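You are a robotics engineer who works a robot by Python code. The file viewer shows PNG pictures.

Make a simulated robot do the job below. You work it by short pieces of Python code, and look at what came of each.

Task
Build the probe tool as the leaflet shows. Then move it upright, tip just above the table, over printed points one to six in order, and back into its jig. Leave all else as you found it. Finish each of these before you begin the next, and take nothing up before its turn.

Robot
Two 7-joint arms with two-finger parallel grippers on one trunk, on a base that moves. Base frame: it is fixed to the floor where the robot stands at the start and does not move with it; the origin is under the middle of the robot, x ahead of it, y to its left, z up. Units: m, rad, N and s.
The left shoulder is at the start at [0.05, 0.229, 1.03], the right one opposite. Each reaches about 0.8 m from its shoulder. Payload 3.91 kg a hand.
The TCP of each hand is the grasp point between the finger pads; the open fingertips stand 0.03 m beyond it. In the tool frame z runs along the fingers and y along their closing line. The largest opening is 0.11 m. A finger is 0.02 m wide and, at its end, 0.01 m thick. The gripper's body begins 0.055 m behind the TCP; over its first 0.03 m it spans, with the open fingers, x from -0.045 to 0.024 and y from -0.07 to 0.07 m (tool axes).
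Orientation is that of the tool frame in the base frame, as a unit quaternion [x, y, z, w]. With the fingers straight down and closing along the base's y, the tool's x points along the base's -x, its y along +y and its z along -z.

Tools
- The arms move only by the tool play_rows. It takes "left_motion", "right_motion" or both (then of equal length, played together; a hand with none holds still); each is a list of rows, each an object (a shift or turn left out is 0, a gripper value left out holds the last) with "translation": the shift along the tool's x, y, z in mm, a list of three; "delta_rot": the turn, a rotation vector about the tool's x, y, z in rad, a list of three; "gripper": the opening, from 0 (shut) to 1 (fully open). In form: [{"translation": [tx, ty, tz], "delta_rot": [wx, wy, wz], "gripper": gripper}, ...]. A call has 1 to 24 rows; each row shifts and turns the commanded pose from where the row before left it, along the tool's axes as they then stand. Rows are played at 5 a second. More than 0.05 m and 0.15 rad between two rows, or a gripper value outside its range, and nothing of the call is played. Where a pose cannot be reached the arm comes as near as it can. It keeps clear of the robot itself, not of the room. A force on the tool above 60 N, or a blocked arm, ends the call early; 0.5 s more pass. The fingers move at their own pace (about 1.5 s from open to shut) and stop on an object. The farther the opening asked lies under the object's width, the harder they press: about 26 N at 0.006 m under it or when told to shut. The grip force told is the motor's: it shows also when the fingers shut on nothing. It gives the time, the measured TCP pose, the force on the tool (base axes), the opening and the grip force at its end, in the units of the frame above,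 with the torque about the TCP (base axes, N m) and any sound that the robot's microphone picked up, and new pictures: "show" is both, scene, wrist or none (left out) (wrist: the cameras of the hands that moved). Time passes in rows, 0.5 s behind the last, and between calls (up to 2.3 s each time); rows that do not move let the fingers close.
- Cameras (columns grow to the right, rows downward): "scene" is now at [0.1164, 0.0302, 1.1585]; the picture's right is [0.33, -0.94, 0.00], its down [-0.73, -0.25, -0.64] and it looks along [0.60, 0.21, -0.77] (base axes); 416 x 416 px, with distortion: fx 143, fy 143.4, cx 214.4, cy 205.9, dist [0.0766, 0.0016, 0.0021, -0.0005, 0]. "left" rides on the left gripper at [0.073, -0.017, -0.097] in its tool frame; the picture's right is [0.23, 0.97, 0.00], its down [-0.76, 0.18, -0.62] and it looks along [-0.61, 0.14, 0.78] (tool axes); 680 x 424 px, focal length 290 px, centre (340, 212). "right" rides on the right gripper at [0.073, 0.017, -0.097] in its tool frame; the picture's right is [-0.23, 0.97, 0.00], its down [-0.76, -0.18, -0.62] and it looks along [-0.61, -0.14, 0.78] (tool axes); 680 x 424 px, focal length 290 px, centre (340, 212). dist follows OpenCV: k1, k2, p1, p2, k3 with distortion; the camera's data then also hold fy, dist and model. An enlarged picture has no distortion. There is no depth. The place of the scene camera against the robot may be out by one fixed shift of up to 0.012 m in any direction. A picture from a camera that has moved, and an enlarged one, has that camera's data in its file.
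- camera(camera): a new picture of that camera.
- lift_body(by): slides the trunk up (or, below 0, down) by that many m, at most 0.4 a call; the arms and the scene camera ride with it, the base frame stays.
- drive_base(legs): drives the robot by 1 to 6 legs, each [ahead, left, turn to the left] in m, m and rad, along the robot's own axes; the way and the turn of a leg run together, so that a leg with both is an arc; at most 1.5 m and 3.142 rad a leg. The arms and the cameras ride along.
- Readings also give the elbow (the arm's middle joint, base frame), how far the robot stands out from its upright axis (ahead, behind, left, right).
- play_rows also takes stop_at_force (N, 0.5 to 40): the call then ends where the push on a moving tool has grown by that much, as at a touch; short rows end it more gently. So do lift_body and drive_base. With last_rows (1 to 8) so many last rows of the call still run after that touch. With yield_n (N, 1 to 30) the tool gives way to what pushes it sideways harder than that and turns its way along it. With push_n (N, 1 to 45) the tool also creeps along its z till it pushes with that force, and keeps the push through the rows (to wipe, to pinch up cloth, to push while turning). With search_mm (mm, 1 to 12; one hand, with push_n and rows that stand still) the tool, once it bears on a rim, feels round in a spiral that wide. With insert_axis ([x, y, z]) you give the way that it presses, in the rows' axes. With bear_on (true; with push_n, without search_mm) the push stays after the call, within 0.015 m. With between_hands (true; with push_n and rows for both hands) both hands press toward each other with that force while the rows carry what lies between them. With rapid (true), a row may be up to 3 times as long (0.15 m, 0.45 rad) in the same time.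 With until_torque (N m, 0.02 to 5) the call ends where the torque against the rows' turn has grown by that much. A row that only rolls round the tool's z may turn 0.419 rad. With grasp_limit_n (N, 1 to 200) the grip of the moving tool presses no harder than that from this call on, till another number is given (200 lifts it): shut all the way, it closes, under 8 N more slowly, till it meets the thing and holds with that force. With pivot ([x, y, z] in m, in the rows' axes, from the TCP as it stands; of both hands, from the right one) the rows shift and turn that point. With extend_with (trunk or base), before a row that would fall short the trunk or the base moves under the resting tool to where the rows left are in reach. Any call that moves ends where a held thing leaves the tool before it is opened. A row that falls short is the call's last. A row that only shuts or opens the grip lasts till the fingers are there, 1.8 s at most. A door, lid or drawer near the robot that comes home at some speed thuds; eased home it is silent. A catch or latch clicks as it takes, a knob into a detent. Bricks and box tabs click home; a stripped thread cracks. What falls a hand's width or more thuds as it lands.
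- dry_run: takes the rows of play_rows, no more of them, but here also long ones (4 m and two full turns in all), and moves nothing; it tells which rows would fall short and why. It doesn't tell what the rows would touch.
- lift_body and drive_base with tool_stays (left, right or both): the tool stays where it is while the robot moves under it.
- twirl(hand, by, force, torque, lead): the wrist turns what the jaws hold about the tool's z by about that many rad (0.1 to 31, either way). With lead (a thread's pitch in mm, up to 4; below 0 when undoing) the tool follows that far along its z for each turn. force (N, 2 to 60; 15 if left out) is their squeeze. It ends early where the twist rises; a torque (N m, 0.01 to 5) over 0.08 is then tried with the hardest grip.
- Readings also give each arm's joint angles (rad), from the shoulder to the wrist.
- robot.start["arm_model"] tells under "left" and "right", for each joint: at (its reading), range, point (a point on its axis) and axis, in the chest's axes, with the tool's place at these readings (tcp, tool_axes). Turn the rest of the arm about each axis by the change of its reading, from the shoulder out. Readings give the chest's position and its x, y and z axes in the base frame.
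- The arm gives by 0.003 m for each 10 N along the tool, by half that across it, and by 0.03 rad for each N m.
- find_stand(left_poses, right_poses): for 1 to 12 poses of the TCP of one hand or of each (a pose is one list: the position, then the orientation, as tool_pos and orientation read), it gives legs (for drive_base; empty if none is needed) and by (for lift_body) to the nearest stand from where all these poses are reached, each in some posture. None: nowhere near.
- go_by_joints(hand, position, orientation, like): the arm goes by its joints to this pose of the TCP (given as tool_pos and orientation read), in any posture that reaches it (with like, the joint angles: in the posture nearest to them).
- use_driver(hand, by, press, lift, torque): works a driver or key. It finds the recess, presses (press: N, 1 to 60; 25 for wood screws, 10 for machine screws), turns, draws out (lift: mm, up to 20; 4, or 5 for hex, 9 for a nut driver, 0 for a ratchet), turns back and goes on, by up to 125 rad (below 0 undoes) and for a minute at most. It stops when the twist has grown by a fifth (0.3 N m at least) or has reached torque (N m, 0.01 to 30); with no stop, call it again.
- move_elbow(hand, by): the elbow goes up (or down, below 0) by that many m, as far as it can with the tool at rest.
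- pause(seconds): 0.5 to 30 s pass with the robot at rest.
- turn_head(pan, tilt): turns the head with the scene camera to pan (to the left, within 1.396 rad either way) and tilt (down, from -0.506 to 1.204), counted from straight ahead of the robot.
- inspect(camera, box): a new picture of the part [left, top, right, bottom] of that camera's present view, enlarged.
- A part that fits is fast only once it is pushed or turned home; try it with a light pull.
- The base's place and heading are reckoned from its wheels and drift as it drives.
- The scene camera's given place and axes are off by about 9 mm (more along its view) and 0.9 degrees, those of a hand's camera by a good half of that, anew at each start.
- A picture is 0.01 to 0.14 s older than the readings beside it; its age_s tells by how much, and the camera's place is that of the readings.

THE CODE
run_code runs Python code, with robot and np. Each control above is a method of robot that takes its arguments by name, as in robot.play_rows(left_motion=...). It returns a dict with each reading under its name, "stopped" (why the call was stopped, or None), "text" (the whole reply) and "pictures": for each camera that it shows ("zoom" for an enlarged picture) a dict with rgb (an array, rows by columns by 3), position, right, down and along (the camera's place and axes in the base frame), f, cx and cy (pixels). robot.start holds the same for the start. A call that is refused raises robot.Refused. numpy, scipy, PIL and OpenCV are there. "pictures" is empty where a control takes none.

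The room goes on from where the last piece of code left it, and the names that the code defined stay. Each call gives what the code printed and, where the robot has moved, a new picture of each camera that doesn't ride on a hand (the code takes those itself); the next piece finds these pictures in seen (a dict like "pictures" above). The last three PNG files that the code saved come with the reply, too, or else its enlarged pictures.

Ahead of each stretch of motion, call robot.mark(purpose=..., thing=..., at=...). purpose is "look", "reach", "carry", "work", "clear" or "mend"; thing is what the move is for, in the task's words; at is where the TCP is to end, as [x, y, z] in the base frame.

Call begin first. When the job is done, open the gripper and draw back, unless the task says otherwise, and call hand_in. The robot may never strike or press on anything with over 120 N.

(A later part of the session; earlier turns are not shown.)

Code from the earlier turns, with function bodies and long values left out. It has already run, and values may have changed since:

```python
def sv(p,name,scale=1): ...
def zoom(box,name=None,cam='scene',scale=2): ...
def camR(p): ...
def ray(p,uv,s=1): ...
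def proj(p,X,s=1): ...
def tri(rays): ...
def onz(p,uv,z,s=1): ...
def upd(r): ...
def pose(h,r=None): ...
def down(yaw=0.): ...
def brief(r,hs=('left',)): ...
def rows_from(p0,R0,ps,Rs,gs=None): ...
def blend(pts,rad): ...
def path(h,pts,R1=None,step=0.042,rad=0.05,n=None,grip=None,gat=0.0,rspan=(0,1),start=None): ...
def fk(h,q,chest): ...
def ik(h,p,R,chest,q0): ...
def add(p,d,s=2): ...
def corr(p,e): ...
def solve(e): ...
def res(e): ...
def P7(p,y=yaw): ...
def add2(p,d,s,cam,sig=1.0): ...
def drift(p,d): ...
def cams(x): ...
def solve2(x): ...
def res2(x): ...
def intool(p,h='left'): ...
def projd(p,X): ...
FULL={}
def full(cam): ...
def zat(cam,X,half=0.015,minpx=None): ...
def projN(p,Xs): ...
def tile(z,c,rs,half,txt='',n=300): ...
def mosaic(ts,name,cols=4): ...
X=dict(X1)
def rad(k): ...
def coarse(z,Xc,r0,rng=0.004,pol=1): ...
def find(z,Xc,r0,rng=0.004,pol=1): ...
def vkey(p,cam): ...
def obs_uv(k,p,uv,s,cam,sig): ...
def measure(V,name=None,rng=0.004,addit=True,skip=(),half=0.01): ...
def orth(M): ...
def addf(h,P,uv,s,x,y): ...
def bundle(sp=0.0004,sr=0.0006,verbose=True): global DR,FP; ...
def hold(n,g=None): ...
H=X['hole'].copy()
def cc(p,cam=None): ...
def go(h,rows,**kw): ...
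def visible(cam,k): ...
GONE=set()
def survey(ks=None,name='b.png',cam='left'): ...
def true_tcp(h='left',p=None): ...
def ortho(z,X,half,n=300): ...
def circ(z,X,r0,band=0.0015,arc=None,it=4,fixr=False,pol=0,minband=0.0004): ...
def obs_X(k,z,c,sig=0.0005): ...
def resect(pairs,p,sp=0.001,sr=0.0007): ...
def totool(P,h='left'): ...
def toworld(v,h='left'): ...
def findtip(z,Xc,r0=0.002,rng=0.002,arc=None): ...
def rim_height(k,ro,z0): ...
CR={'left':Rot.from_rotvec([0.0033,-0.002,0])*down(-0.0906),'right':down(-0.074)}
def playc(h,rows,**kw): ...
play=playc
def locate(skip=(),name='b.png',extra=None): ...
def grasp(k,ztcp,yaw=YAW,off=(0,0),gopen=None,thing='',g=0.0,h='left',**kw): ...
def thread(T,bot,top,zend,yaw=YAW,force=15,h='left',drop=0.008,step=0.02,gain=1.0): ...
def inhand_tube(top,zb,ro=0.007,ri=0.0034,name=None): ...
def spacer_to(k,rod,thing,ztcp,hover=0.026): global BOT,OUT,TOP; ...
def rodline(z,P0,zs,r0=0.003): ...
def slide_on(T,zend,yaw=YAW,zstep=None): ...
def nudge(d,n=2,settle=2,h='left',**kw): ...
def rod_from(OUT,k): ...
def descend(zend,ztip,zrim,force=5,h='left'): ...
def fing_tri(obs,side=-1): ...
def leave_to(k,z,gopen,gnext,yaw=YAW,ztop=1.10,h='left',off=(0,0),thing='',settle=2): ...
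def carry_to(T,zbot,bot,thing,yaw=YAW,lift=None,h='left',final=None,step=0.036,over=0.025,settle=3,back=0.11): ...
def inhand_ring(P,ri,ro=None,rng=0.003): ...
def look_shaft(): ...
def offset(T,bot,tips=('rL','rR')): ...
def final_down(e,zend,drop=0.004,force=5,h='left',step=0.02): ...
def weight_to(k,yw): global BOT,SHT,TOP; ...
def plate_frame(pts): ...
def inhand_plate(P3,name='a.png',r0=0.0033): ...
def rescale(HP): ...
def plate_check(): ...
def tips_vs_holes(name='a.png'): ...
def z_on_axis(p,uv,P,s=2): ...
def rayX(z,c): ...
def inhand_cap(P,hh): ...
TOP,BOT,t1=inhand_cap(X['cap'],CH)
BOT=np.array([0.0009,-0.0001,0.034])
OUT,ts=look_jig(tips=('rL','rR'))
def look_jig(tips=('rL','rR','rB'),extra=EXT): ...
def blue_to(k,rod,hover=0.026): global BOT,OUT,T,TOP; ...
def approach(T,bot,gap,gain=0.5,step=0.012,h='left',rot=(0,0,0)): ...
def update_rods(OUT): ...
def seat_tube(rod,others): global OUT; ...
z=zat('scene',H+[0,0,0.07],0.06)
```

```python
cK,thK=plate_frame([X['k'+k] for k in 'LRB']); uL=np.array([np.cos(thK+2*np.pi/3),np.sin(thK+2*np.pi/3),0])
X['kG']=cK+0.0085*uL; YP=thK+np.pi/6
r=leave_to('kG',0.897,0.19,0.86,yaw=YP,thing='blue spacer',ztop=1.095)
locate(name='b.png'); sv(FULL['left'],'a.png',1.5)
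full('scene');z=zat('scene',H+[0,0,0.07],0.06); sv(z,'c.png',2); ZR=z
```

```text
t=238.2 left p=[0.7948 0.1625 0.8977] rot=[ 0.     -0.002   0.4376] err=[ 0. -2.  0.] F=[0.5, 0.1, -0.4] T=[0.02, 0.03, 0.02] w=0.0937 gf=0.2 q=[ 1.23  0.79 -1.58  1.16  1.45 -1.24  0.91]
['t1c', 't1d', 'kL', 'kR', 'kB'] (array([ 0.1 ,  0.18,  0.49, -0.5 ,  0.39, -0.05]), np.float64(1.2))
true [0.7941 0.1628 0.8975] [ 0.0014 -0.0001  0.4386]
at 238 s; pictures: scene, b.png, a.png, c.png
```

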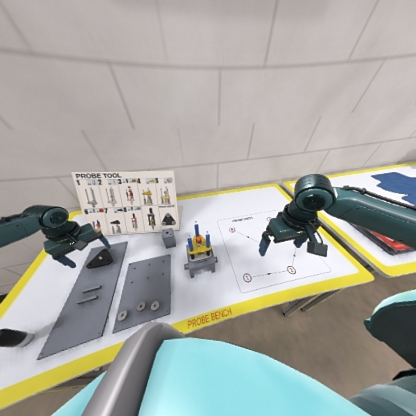

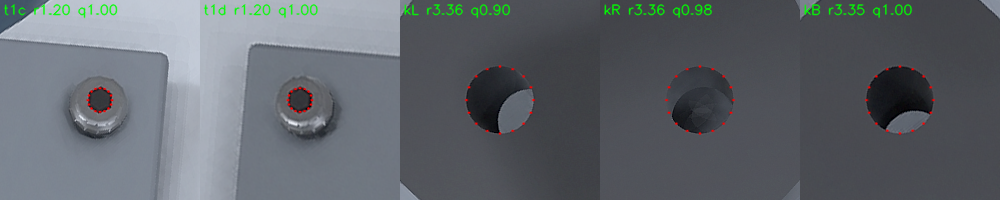

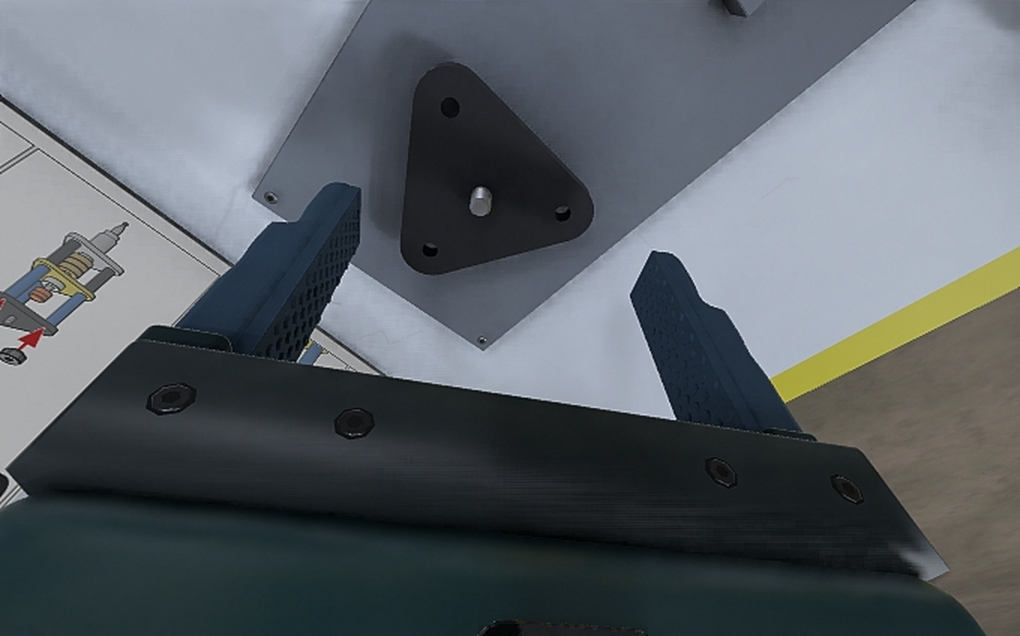

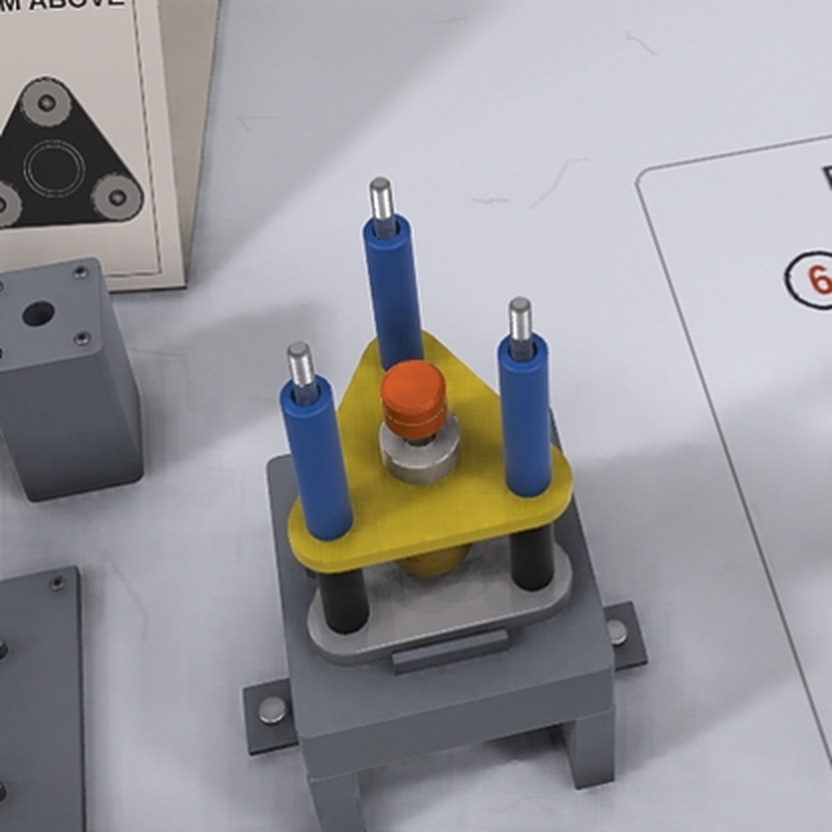

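```python
r=grasp('kG',0.8505,yaw=YP,thing='black top plate'); assert 0.073<r['left_grip_width']<0.079
for k in('kL','kR','kB'): GONE.add(k)
locate(name=None); HP,t1=inhand_plate([X['k'+k] for k in 'LRB'],name=None); HP=rescale(HP); print(HP*1000); PTH=0.008; BOT=HP.mean(0)+[0,0,PTH]
ROD={k:X[k]+[-0.0002,0.0002,0] for k in('rL','rR','rB')}; cR,thR=plate_frame([ROD['r'+k] for k in 'LRB'])
_,th_now=plate_frame([toworld(p) for p in HP]); YP2=YP+(thR-th_now); print(cR,thR,YP,YP2)
r=carry_to(cR,cR[2]+0.03,BOT,'black top plate',yaw=YP2,final=1.041,lift=1.0,settle=1,over=0.025,back=0.14)
def plate_check():
    look_jig(tips=()); W=[toworld(p+[0,0,PTH]) for p in HP]; c,th=plate_frame(W)
    print('holes - rods',[((w-ROD['r'+k])*1000).round(2).tolist() for w,k in zip(W,'LRB')],'centre',((c-cR)*1000).round(2),'turn',round(th-thR,4))
    for k,zs in(('rL',[0.975,0.965,0.958]),('rR',[0.975,0.965,0.958])):
        z=zat('left',ROD[k]*[1,1,0]+[0,0,zs[1]],0.02); print(k,rodline(z,ROD[k],zs,0.007))
    return c-cR,th-thR
e,dth=plate_check(); HP2,t2=inhand_plate([toworld(p) for p in HP],name=None); mosaic(t1+t2,'a.png',6); sv(FULL['left'],'b.png',1.5)
```

```text
t=240.4 left p=[0.7975 0.1607 0.8516] rot=[0.002  0.     0.4376] err=[2. 0. 0.] F=[0.1, 0.6, 0.1] T=[0.03, 0.0, -0.04] w=0.076 gf=26.2 q=[ 1.15  0.71 -1.58  1.03  1.44 -1.17  0.86]
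['t1c'] (array([ 0.06,  0.02,  0.05, -0.08,  0.98, -0.27]), np.float64(0.1))
true [0.7959 0.1608 0.8511] [ 0.0002 -0.0014  0.4379]
holes in hand [[  0.5354  25.2576  21.2241]
 [ 29.7991 -25.4026  21.305 ]
 [-28.6985 -25.4456  21.2849]] sides [np.float64(58.53), np.float64(58.5), np.float64(58.5)]
[[  0.0823  25.5343  21.9983]
 [ 29.536  -25.4547  22.0797]
 [-29.3414 -25.498   22.0595]]
[ 0.6549 -0.2259  1.0336] -0.0755526404792271 0.43716180989535336 0.4477719543927952
t=244.8 left p=[ 0.6504 -0.2174  1.0955] rot=[-0.004   0.004   0.4477] err=[-5.  3. -0.] F=[0.7, 0.1, -0.6] T=[0.02, 0.01, 0.03] w=0.076 gf=25.6 q=[ 1.55  0.13 -1.49  1.56  1.55 -1.64  1.95]
resect ['t2a', 't2b', 't1a', 't1b', 'h0', 'h3'] (array([ 0.01, -0.12, -0.34,  0.93,  0.49, -0.73]), np.float64(0.4))
true [ 0.6505 -0.2182  1.0942] [-0.0062  0.0023  0.4475]
holes - rods [[-0.8, -0.25, 30.52], [-0.84, -0.09, 30.84], [-0.95, -0.23, 30.65]] centre [-0.86 -0.19 30.67] turn -0.0011
rL ([[0.92, 6.1], [0.09, 7.02], [0.09, 7.02]], array([-0.83,  0.55,  0.  ]))
rR ([[0.14, 7.11], [0.14, 7.11], [0.14, 7.11]], array([-0.23,  0.97,  0.  ]))
holes in hand [[ -0.3837  25.7825  21.9953]
 [ 26.0138 -24.4311  22.0616]
 [-29.3615 -25.533   22.0596]] sides [np.float64(58.93), np.float64(56.73), np.float64(55.39)]
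at 245 s; pictures: scene, a.png, b.png
```

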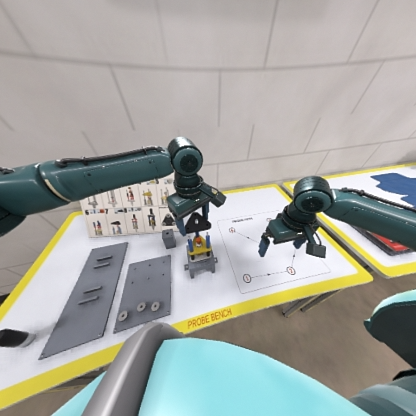

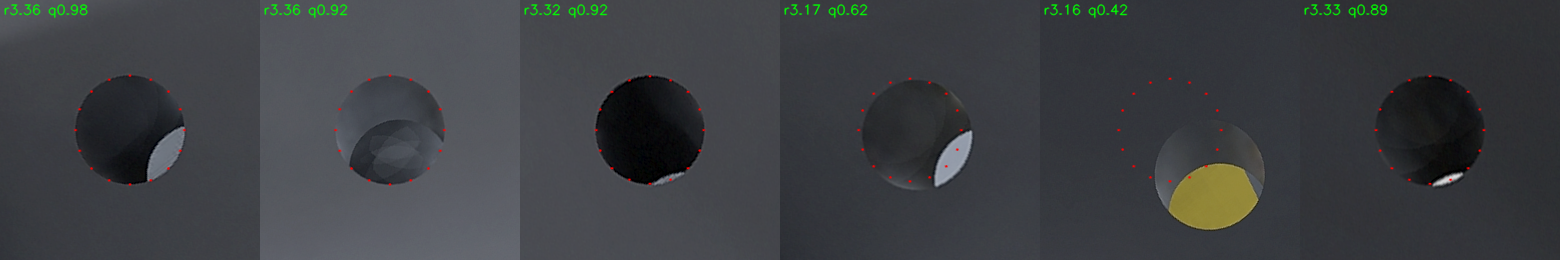

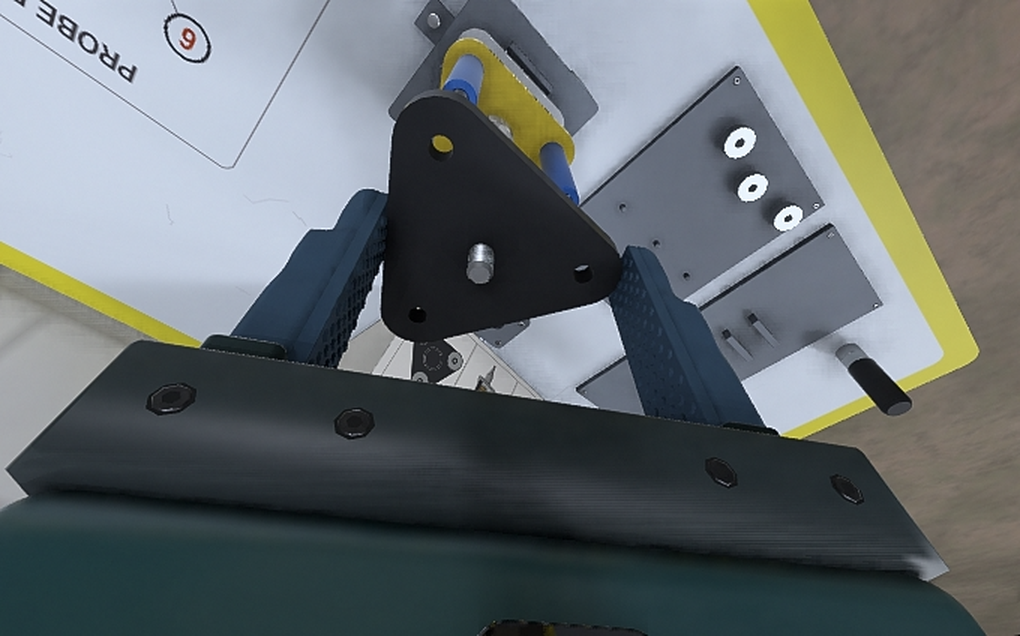

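```python
t0,Rt=true_tcp(); zend=cR[2]-0.0108+BOT[2]; t=t0+[0.0005,0.0002,-0.012]
rows=path('left',[t,[t[0],t[1],zend]],CR['left'],step=0.01,rad=0.004,start=(t0,CR['left']))
r=play('left',rows,stop_at_force=5)
EXT=('t2a','t2b','t2c','t2d','t1a','t1b','t1c','t1d','h0','h1','h2','h3')
e,dth=tips_vs_holes(); sv(FULL['left'],'b.png',1.5)
```

```text
t=247.0 left p=[ 0.6513 -0.2178  1.0525] rot=[-0.004   0.004   0.4477] err=[-5.  3. -0.] F=[1.2, 1.0, -0.1] T=[0.03, 0.04, -0.03] w=0.076 gf=25.9 q=[ 1.48  0.13 -1.54  1.55  1.48 -1.58  1.94]
resect ['t2a', 't2b', 't1a', 't1b', 'h1'] (array([-0.44, -0.17,  0.53, -0.11, -1.06,  0.38]), np.float64(1.2))
true [ 0.6514 -0.2183  1.0522] [-0.0051  0.0039  0.4465]
scale 1.0076796203570753 holes - tips [[-0.3, -0.41, -10.61], [-0.36, -0.35, -10.33], [-0.29, -0.46, -10.59]] centre [ -0.32  -0.41 -10.51] turn -0.0013
at 247 s; pictures: scene, a.png, b.png
```

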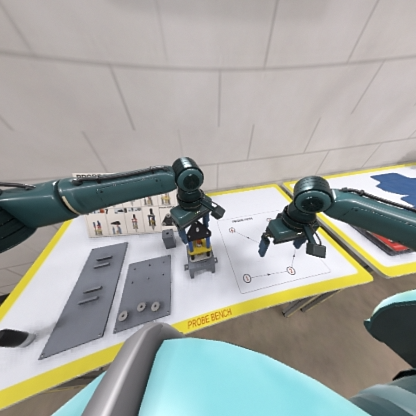

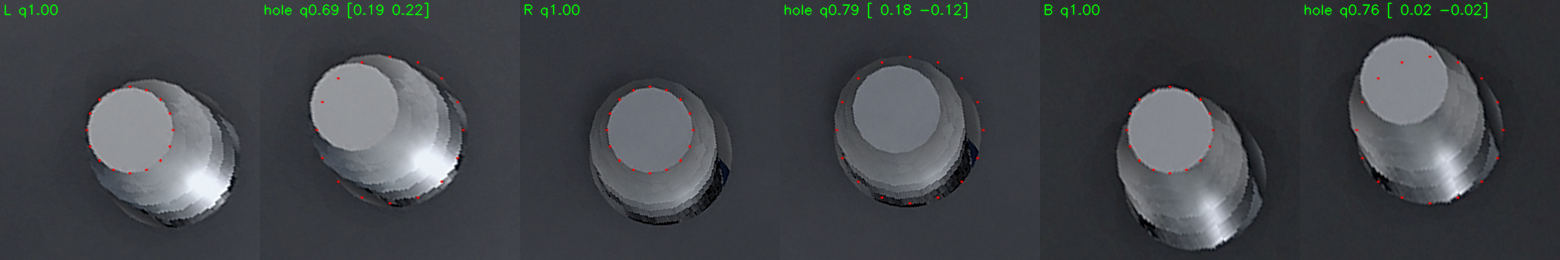

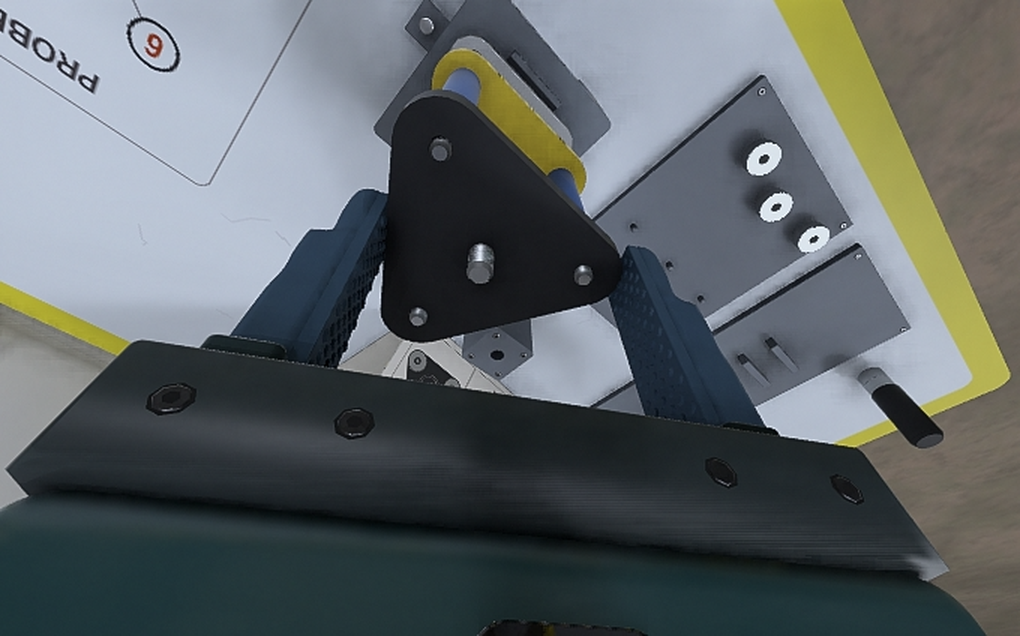

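```python
zseat=1.012+BOT[2]
r=final_down(e*0.6,zseat-0.003,drop=0.0,force=6,step=0.005); print('above seat',pose('left')[0][2]-zseat)
e,dth=tips_vs_holes(); sv(FULL['left'],'b.png',1.5)
```

```text
t=248.8 left p=[ 0.651  -0.2172  1.0508] rot=[-0.004   0.004   0.4477] err=[-5.  3. -0.] F=[0.1, -0.1, 0.4] T=[0.09, 0.01, 0.01] w=0.076 gf=26.2 q=[ 1.47  0.13 -1.54  1.55  1.48 -1.58  1.94]
  stopped in row 6 (left hand): the force on the tool changed by as much as was asked; the commanded pose now lies on the row's line, as far along as the tool got
above seat 0.008754149779954812
resect ['t2a', 't2b', 't1b', 'h1'] (array([-0.25, -0.22, -0.15,  0.96,  0.63, -2.  ]), np.float64(0.7))
true [ 0.6514 -0.2188  1.0501] [-0.0043  0.0026  0.447 ]
scale 1.003649199342038 holes - tips [[-0.12, -0.43, -13.15], [-0.19, -0.4, -12.94], [-0.14, -0.52, -13.12]] centre [ -0.15  -0.45 -13.07] turn -0.0016
at 249 s; pictures: scene, a.png, b.png
```

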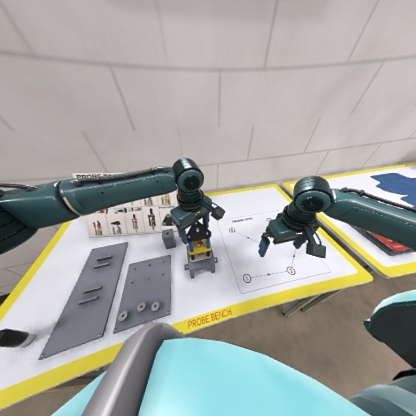

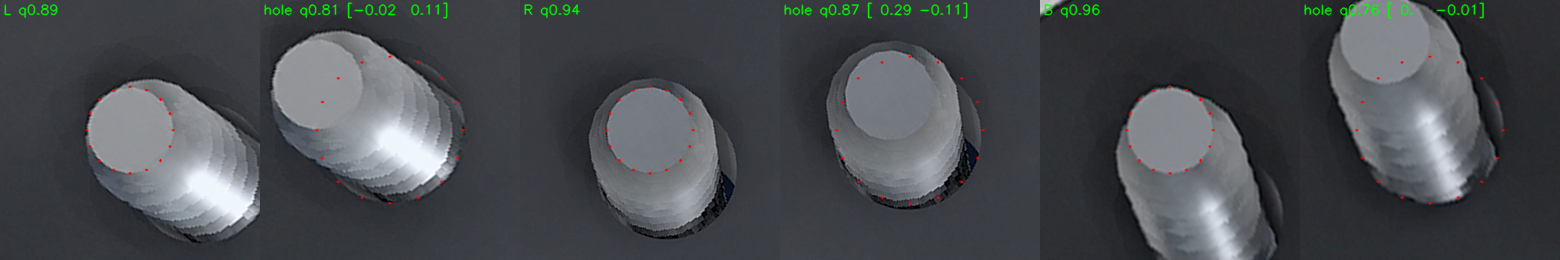

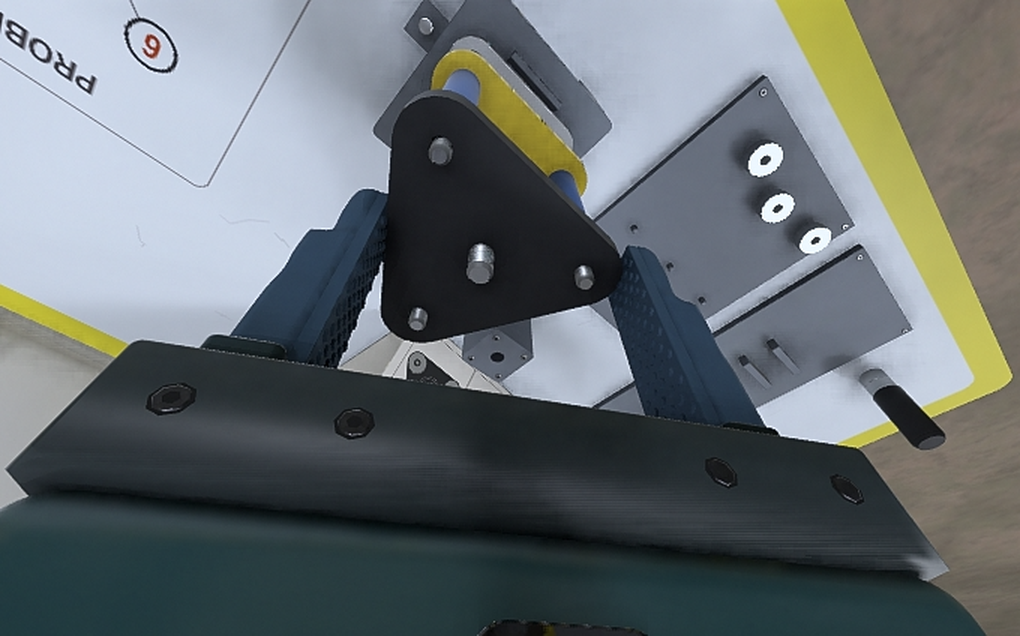

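```python
robot.mark(purpose='work',thing='black top plate',at=[0.651,-0.218,1.042])
v=(CR['left'].inv().apply([0.00005,0.00016,0])*1000).tolist()
r=play('left',[{'translation':v} for _ in range(4)]+hold(5),push_n=6); print('above seat',pose('left')[0][2]-zseat)
e,dth=tips_vs_holes(); sv(FULL['left'],'b.png',1.5)
```

```text
t=250.8 left p=[ 0.6509 -0.2173  1.0507] rot=[-0.002   0.      0.4458] err=[-2. -0. -2.] F=[-0.1, 0.3, 4.9] T=[0.12, -0.01, 0.04] w=0.076 gf=26.3 q=[ 1.47  0.13 -1.54  1.54  1.47 -1.58  1.94]
above seat 0.008654149779954823
resect ['t2a', 't2b', 't1a', 't1b', 'h1'] (array([ 0.3 ,  0.12, -0.09, -0.39,  0.01,  0.29]), np.float64(0.6))
true [ 0.6515 -0.2183  1.0504] [-0.0029  0.0005  0.4475]
scale 1.001154010339171 holes - tips [[-0.15, -0.5, -13.13], [-0.22, -0.48, -13.03], [-0.18, -0.58, -13.08]] centre [ -0.18  -0.52 -13.08] turn -0.0014
at 251 s; pictures: scene, a.png, b.png
```

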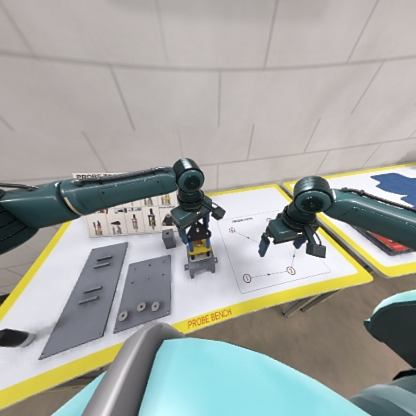

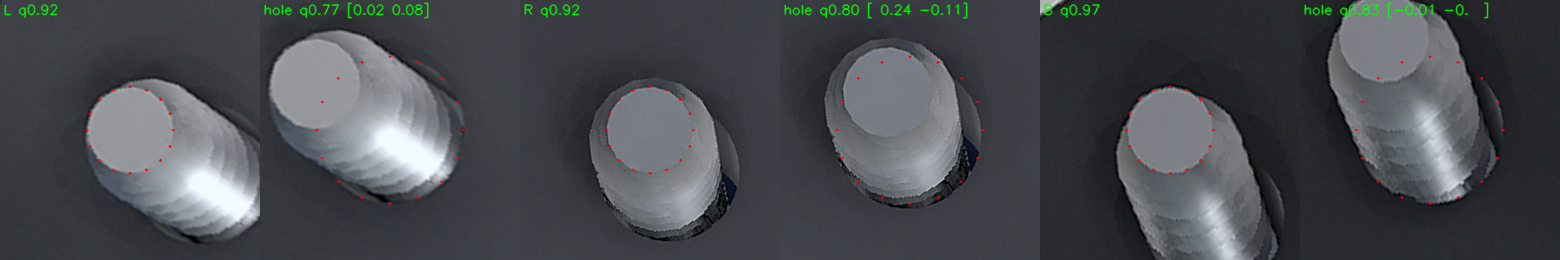

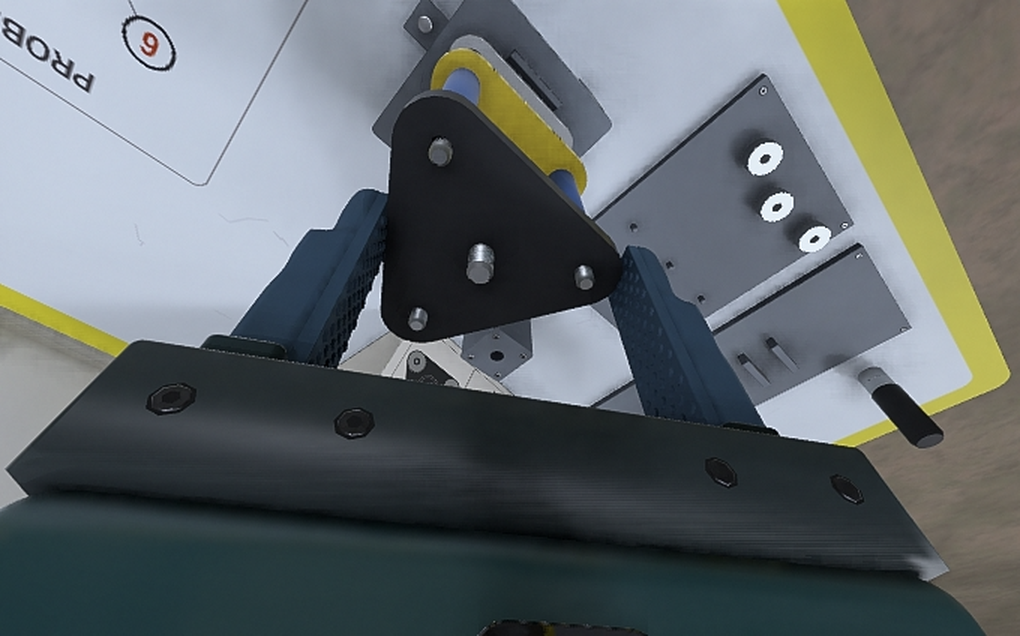

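```python
r=nudge([0,0,0.002],n=2,settle=1)
e,dth=tips_vs_holes()
```

```text
t=251.5 left p=[ 0.6513 -0.2175  1.0502] rot=[-0.002   0.004   0.4478] err=[-3.  3. -0.] F=[-1.6, 0.9, 1.6] T=[0.02, 0.04, 0.03] w=0.076 gf=25.4 q=[ 1.47  0.12 -1.54  1.54  1.48 -1.58  1.93]
resect ['t2a', 't2b', 't1b', 'h1'] (array([ 0.17, -0.13,  0.23,  0.41,  1.06, -0.16]), np.float64(0.7))
true [ 0.6522 -0.2186  1.0504] [-0.0029  0.0033  0.4468]
scale 1.0011714247472334 holes - tips [[0.38, -0.63, -13.06], [0.41, -0.57, -12.91], [0.45, -0.58, -13.12]] centre [  0.41  -0.59 -13.03] turn 0.0004
at 252 s; pictures: scene, a.png
```

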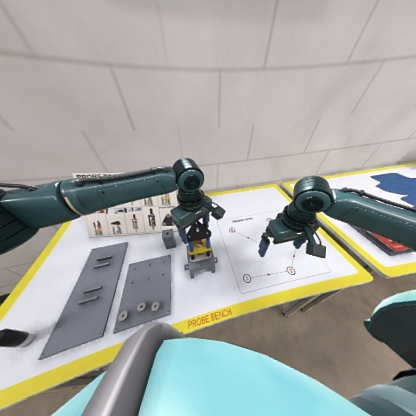

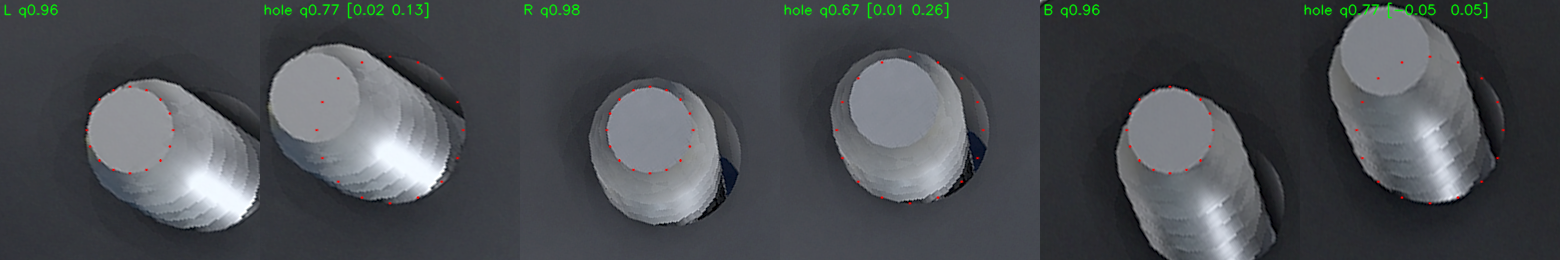

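```python
r=nudge([-0.0004,0.0006,0.0012],n=3,settle=1)
e,dth=tips_vs_holes()
```

```text
t=252.4 left p=[ 0.6523 -0.2173  1.0522] rot=[-0.004   0.004   0.4477] err=[-5.  3. -0.] F=[-0.3, -0.4, -1.4] T=[0.01, 0.04, -0.04] w=0.076 gf=25.6 q=[ 1.47  0.13 -1.54  1.55  1.48 -1.58  1.94]
resect ['t2a', 't2b', 't1a', 't1b', 'h1'] (array([ 0.09, -0.06,  0.18,  0.  ,  1.24, -0.46]), np.float64(0.5))
true [ 0.6523 -0.2177  1.0508] [-0.0036  0.0027  0.4467]
scale 1.00129391287992 holes - tips [[0.61, 0.23, -12.64], [0.63, 0.25, -12.46], [0.64, 0.23, -12.64]] centre [  0.63   0.24 -12.58] turn 0.0001
at 252 s; pictures: scene, a.png
```

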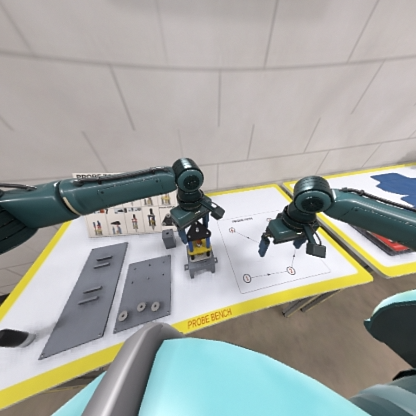

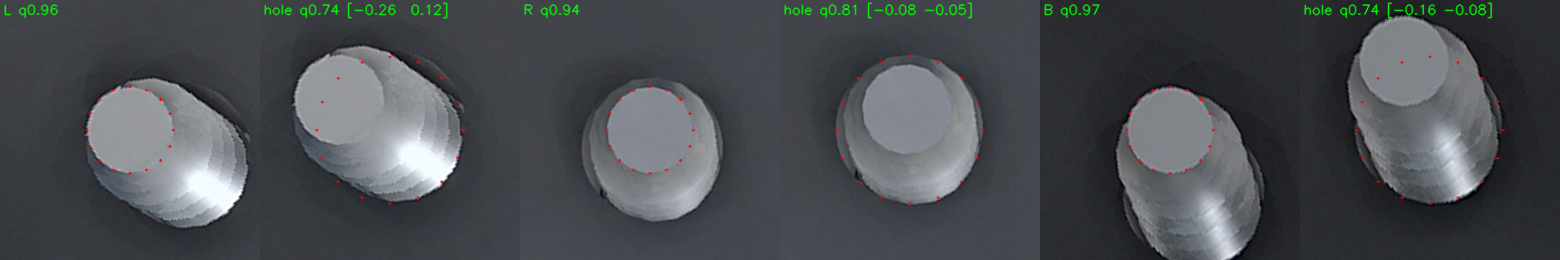

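```python
r=nudge([-0.0004,-0.00012,-0.0002],n=3,settle=1)
e,dth=tips_vs_holes()
if np.linalg.norm(e[:2])<0.00033:
    p0=pose('left')[0]; r=play('left',path('left',[[p0[0],p0[1],zseat-0.003]],CR['left'],step=0.004,start=(p0,CR['left'])),stop_at_force=6); print('above seat',pose('left')[0][2]-zseat)
    e,dth=tips_vs_holes()
sv(FULL['left'],'b.png',1.5)
```

```text
t=253.3 left p=[ 0.6506 -0.2174  1.0512] rot=[-0.002   0.002   0.4478] err=[-2.  2. -0.] F=[0.9, 0.4, -0.3] T=[0.04, 0.0, -0.01] w=0.076 gf=25.5 q=[ 1.47  0.13 -1.54  1.55  1.47 -1.58  1.94]
resect ['t2a', 't2b', 't1a', 't1b', 'h1'] (array([ 0.17,  0.01,  0.  , -0.08,  0.61,  0.17]), np.float64(0.5))
true [ 0.6513 -0.2175  1.0509] [-0.0043  0.001   0.4469]
scale 1.0021464162915374 holes - tips [[-0.27, 0.4, -12.56], [-0.26, 0.42, -12.37], [-0.25, 0.39, -12.46]] centre [ -0.26   0.4  -12.46] turn -0.0002
at 253 s; pictures: scene, a.png, b.png
```

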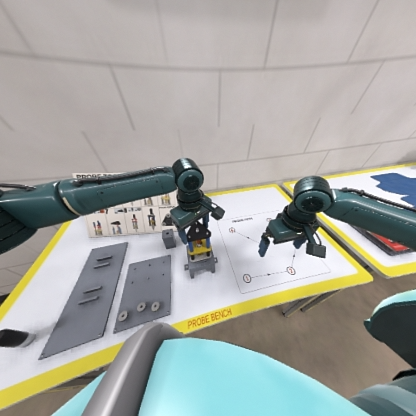

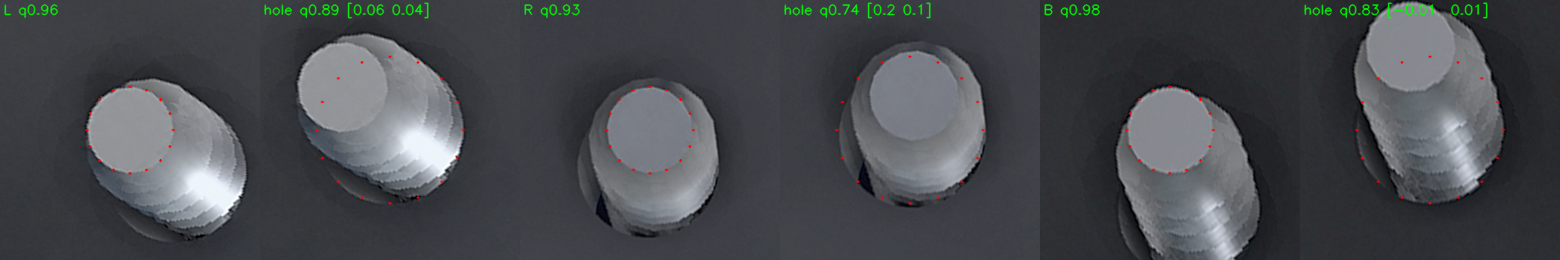

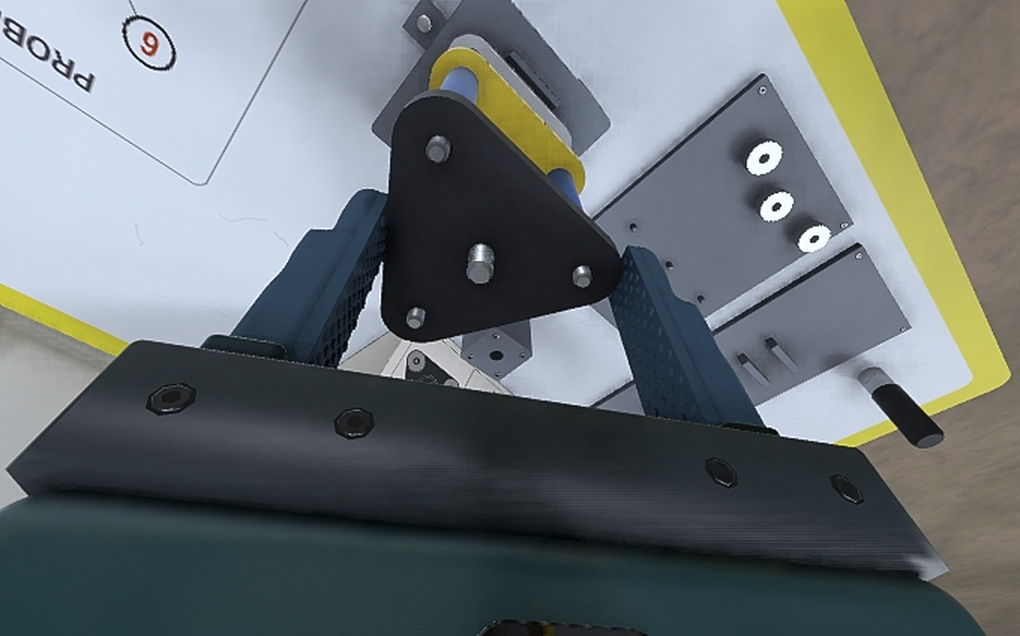

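```python
r=final_down([-0.00012,0.00025],zseat-0.003,drop=0.0,force=6,step=0.004); print('above seat',pose('left')[0][2]-zseat)
e,dth=tips_vs_holes(); sv(FULL['left'],'b.png',1.5)
```

```text
t=255.1 left p=[ 0.6504 -0.2181  1.0507] rot=[-0.002   0.002   0.4478] err=[-2.  2. -0.] F=[0.8, 0.7, -0.1] T=[0.04, 0.06, -0.02] w=0.076 gf=25.9 q=[ 1.47  0.13 -1.54  1.55  1.47 -1.58  1.94]
  stopped in row 6 (left hand): the force on the tool changed by as much as was asked; the commanded pose now lies on the row's line, as far along as the tool got
above seat 0.008654149779954823
resect ['t2a', 't2b', 't1a', 't1b', 'h1'] (array([-0.5 , -0.03, -0.32, -0.14, -0.47, -0.97]), np.float64(1.0))
true [ 0.6514 -0.2186  1.0499] [-0.0027  0.0011  0.4478]
scale 1.0053632718418404 holes - tips [[-0.48, -0.5, -13.14], [-0.43, -0.46, -13.04], [-0.41, -0.47, -13.12]] centre [ -0.44  -0.48 -13.1 ] turn 0.0005
at 255 s; pictures: scene, a.png, b.png
```

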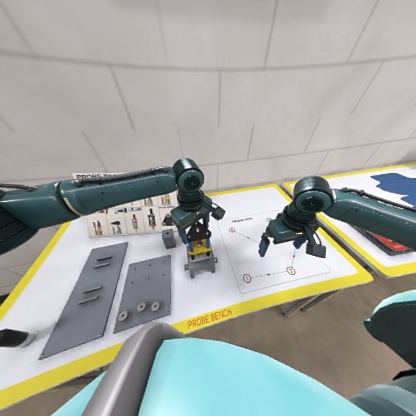

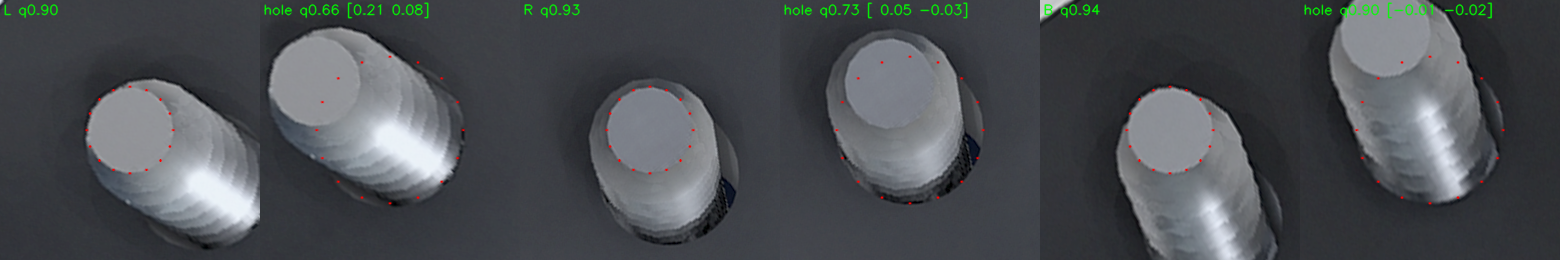

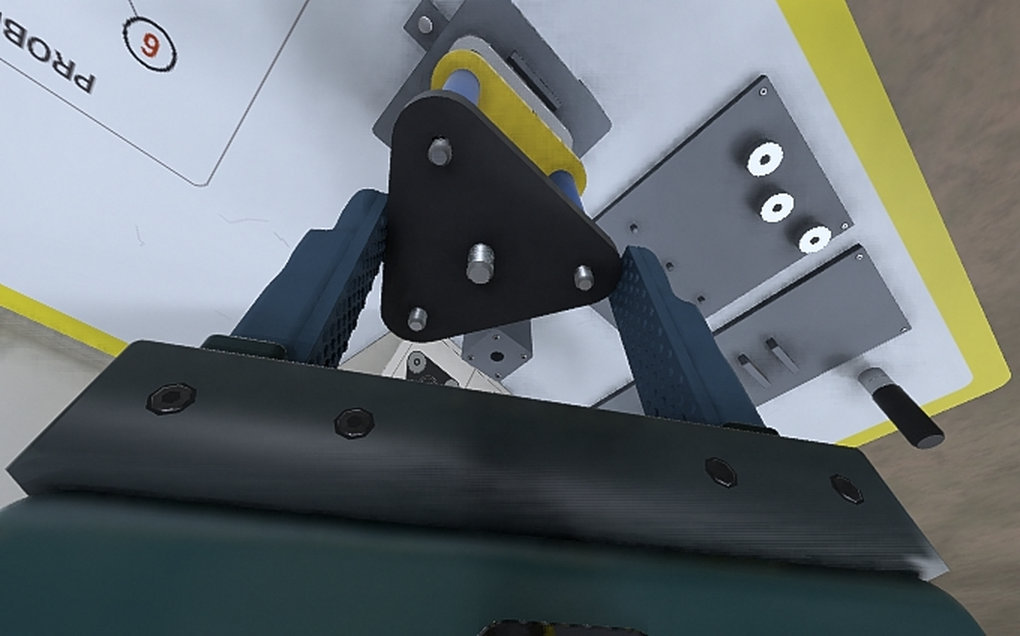

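```python
r=play('left',hold(6),push_n=8,search_mm=2.5); print('above seat',pose('left')[0][2]-zseat)
if r['stopped'] and 'measured one' in r['stopped']: CR['left']=pose('left')[1]
e,dth=tips_vs_holes(); sv(FULL['left'],'b.png',1.5)
```

```text
t=265.6 left p=[ 0.65   -0.2175  1.0422] rot=[-0.002 -0.004  0.454] err=[-1. -4.  6.] F=[-0.5, -0.2, 0.8] T=[0.0, 0.01, -0.02] w=0.076 gf=26.4 q=[ 1.44  0.13 -1.54  1.55  1.44 -1.58  1.95]
  the left tool went since the first touch: [-0.0001, -0.0001, -0.0085]
  stopped in row 6 (left hand): it sank and bears again, or is held from two sides; the commanded pose is now the measured one
above seat 0.00015414977995487078
resect ['t2a', 't2b', 't1b', 'h1'] (array([ 0.1 ,  0.06, -0.04, -0.29,  0.01,  0.52]), np.float64(0.5))
true [ 0.651  -0.2185  1.0415] [-0.0029 -0.0045  0.4539]
scale 1.004406056260191 holes - tips [[-0.21, -0.31, -21.67], [-0.24, -0.25, -21.65], [-0.18, -0.29, -21.42]] centre [ -0.21  -0.28 -21.58] turn -0.0004
at 266 s; pictures: scene, a.png, b.png
```

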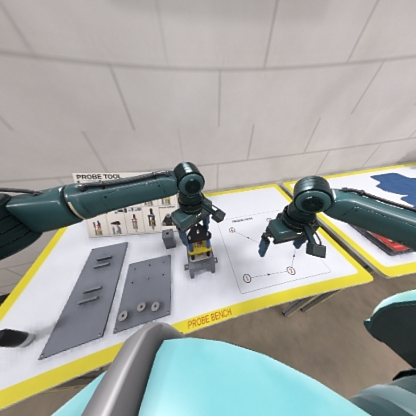

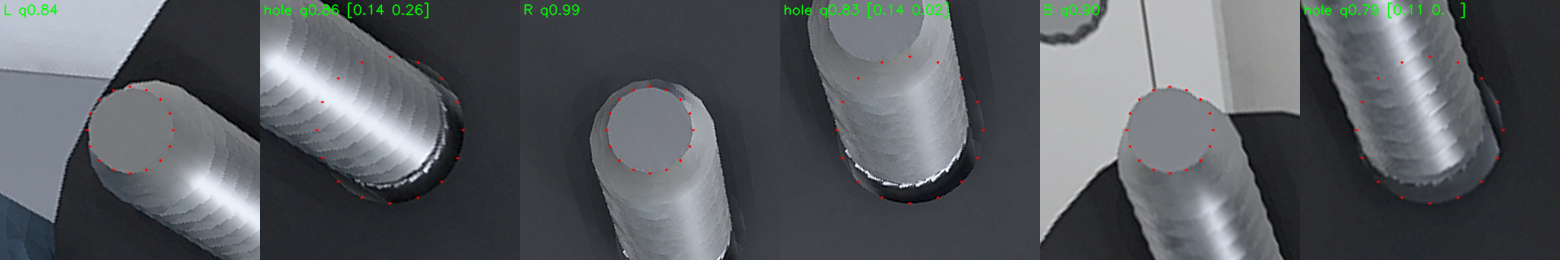

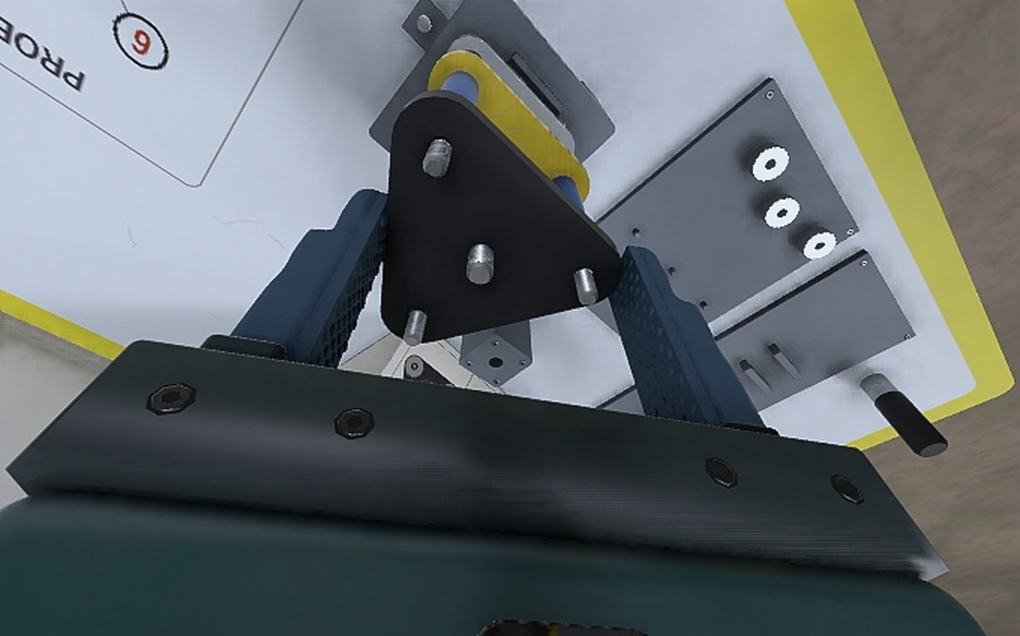

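```python
r=leave_to('n2',0.885,0.81,0.31,thing='black top plate',ztop=1.085)
locate(name=None); sv(FULL['left'],'a.png',1.5)
def nut_at(P,z=None):
    z=z or zat('left',P,0.018); c0=coarse(z,P,0.0038,0.003)
    c,rr,e,q=circ(z,c0,0.0122,band=0.001,it=3,minband=0.0008,arc=(-1.2,1.2)); 
    c1,r1,e1,q1=circ(z,c0,0.0034,band=0.0004,it=3)
    return z,c1,r1,q1,c,rr
ts=[]
for k in('n2','n1','n0'):
    z,c1,r1,q1,c,rr=nut_at(X[k]); ts.append(tile(z,c1,[r1,0.0125],0.02,f'{k} r{r1*1000:.2f} q{q1:.2f}',n=420)); print(k,(c1-X[k])*1000,(c-X[k])*1000,rr)
mosaic(ts,'b.png',3)
full('scene');z=zat('scene',H+[0,0,0.09],0.06); sv(z,'c.png',2); ZR=z
```

```text
t=269.4 left p=[ 0.5583 -0.0454  0.8852] rot=[ 0.    -0.002 -0.086] err=[-0. -2. -1.] F=[0.6, -0.4, -0.2] T=[0.02, 0.0, -0.06] w=0.034 gf=0.1 q=[ 1.11  0.67 -1.76  2.06  1.01 -1.34  1.47]
['t2a', 't2b', 't1b'] (array([ 0.01,  0.09,  0.16, -1.07,  0.15, -0.53]), np.float64(0.6))
true [ 0.5578 -0.0455  0.8845] [-0.0018 -0.0021 -0.0852]
n2 [-0.4682 -0.2394  0.    ] [-0.283  -0.1138  0.    ] 0.012269251044751255
n1 [-0.777  -0.2401  0.    ] [-0.405   0.0916  0.    ] 0.012010110160999501
n0 [-0.4882 -0.7409  0.    ] [-0.7944 -0.4939  0.    ] 0.012674262699624668
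at 269 s; pictures: scene, a.png, b.png, c.png
```

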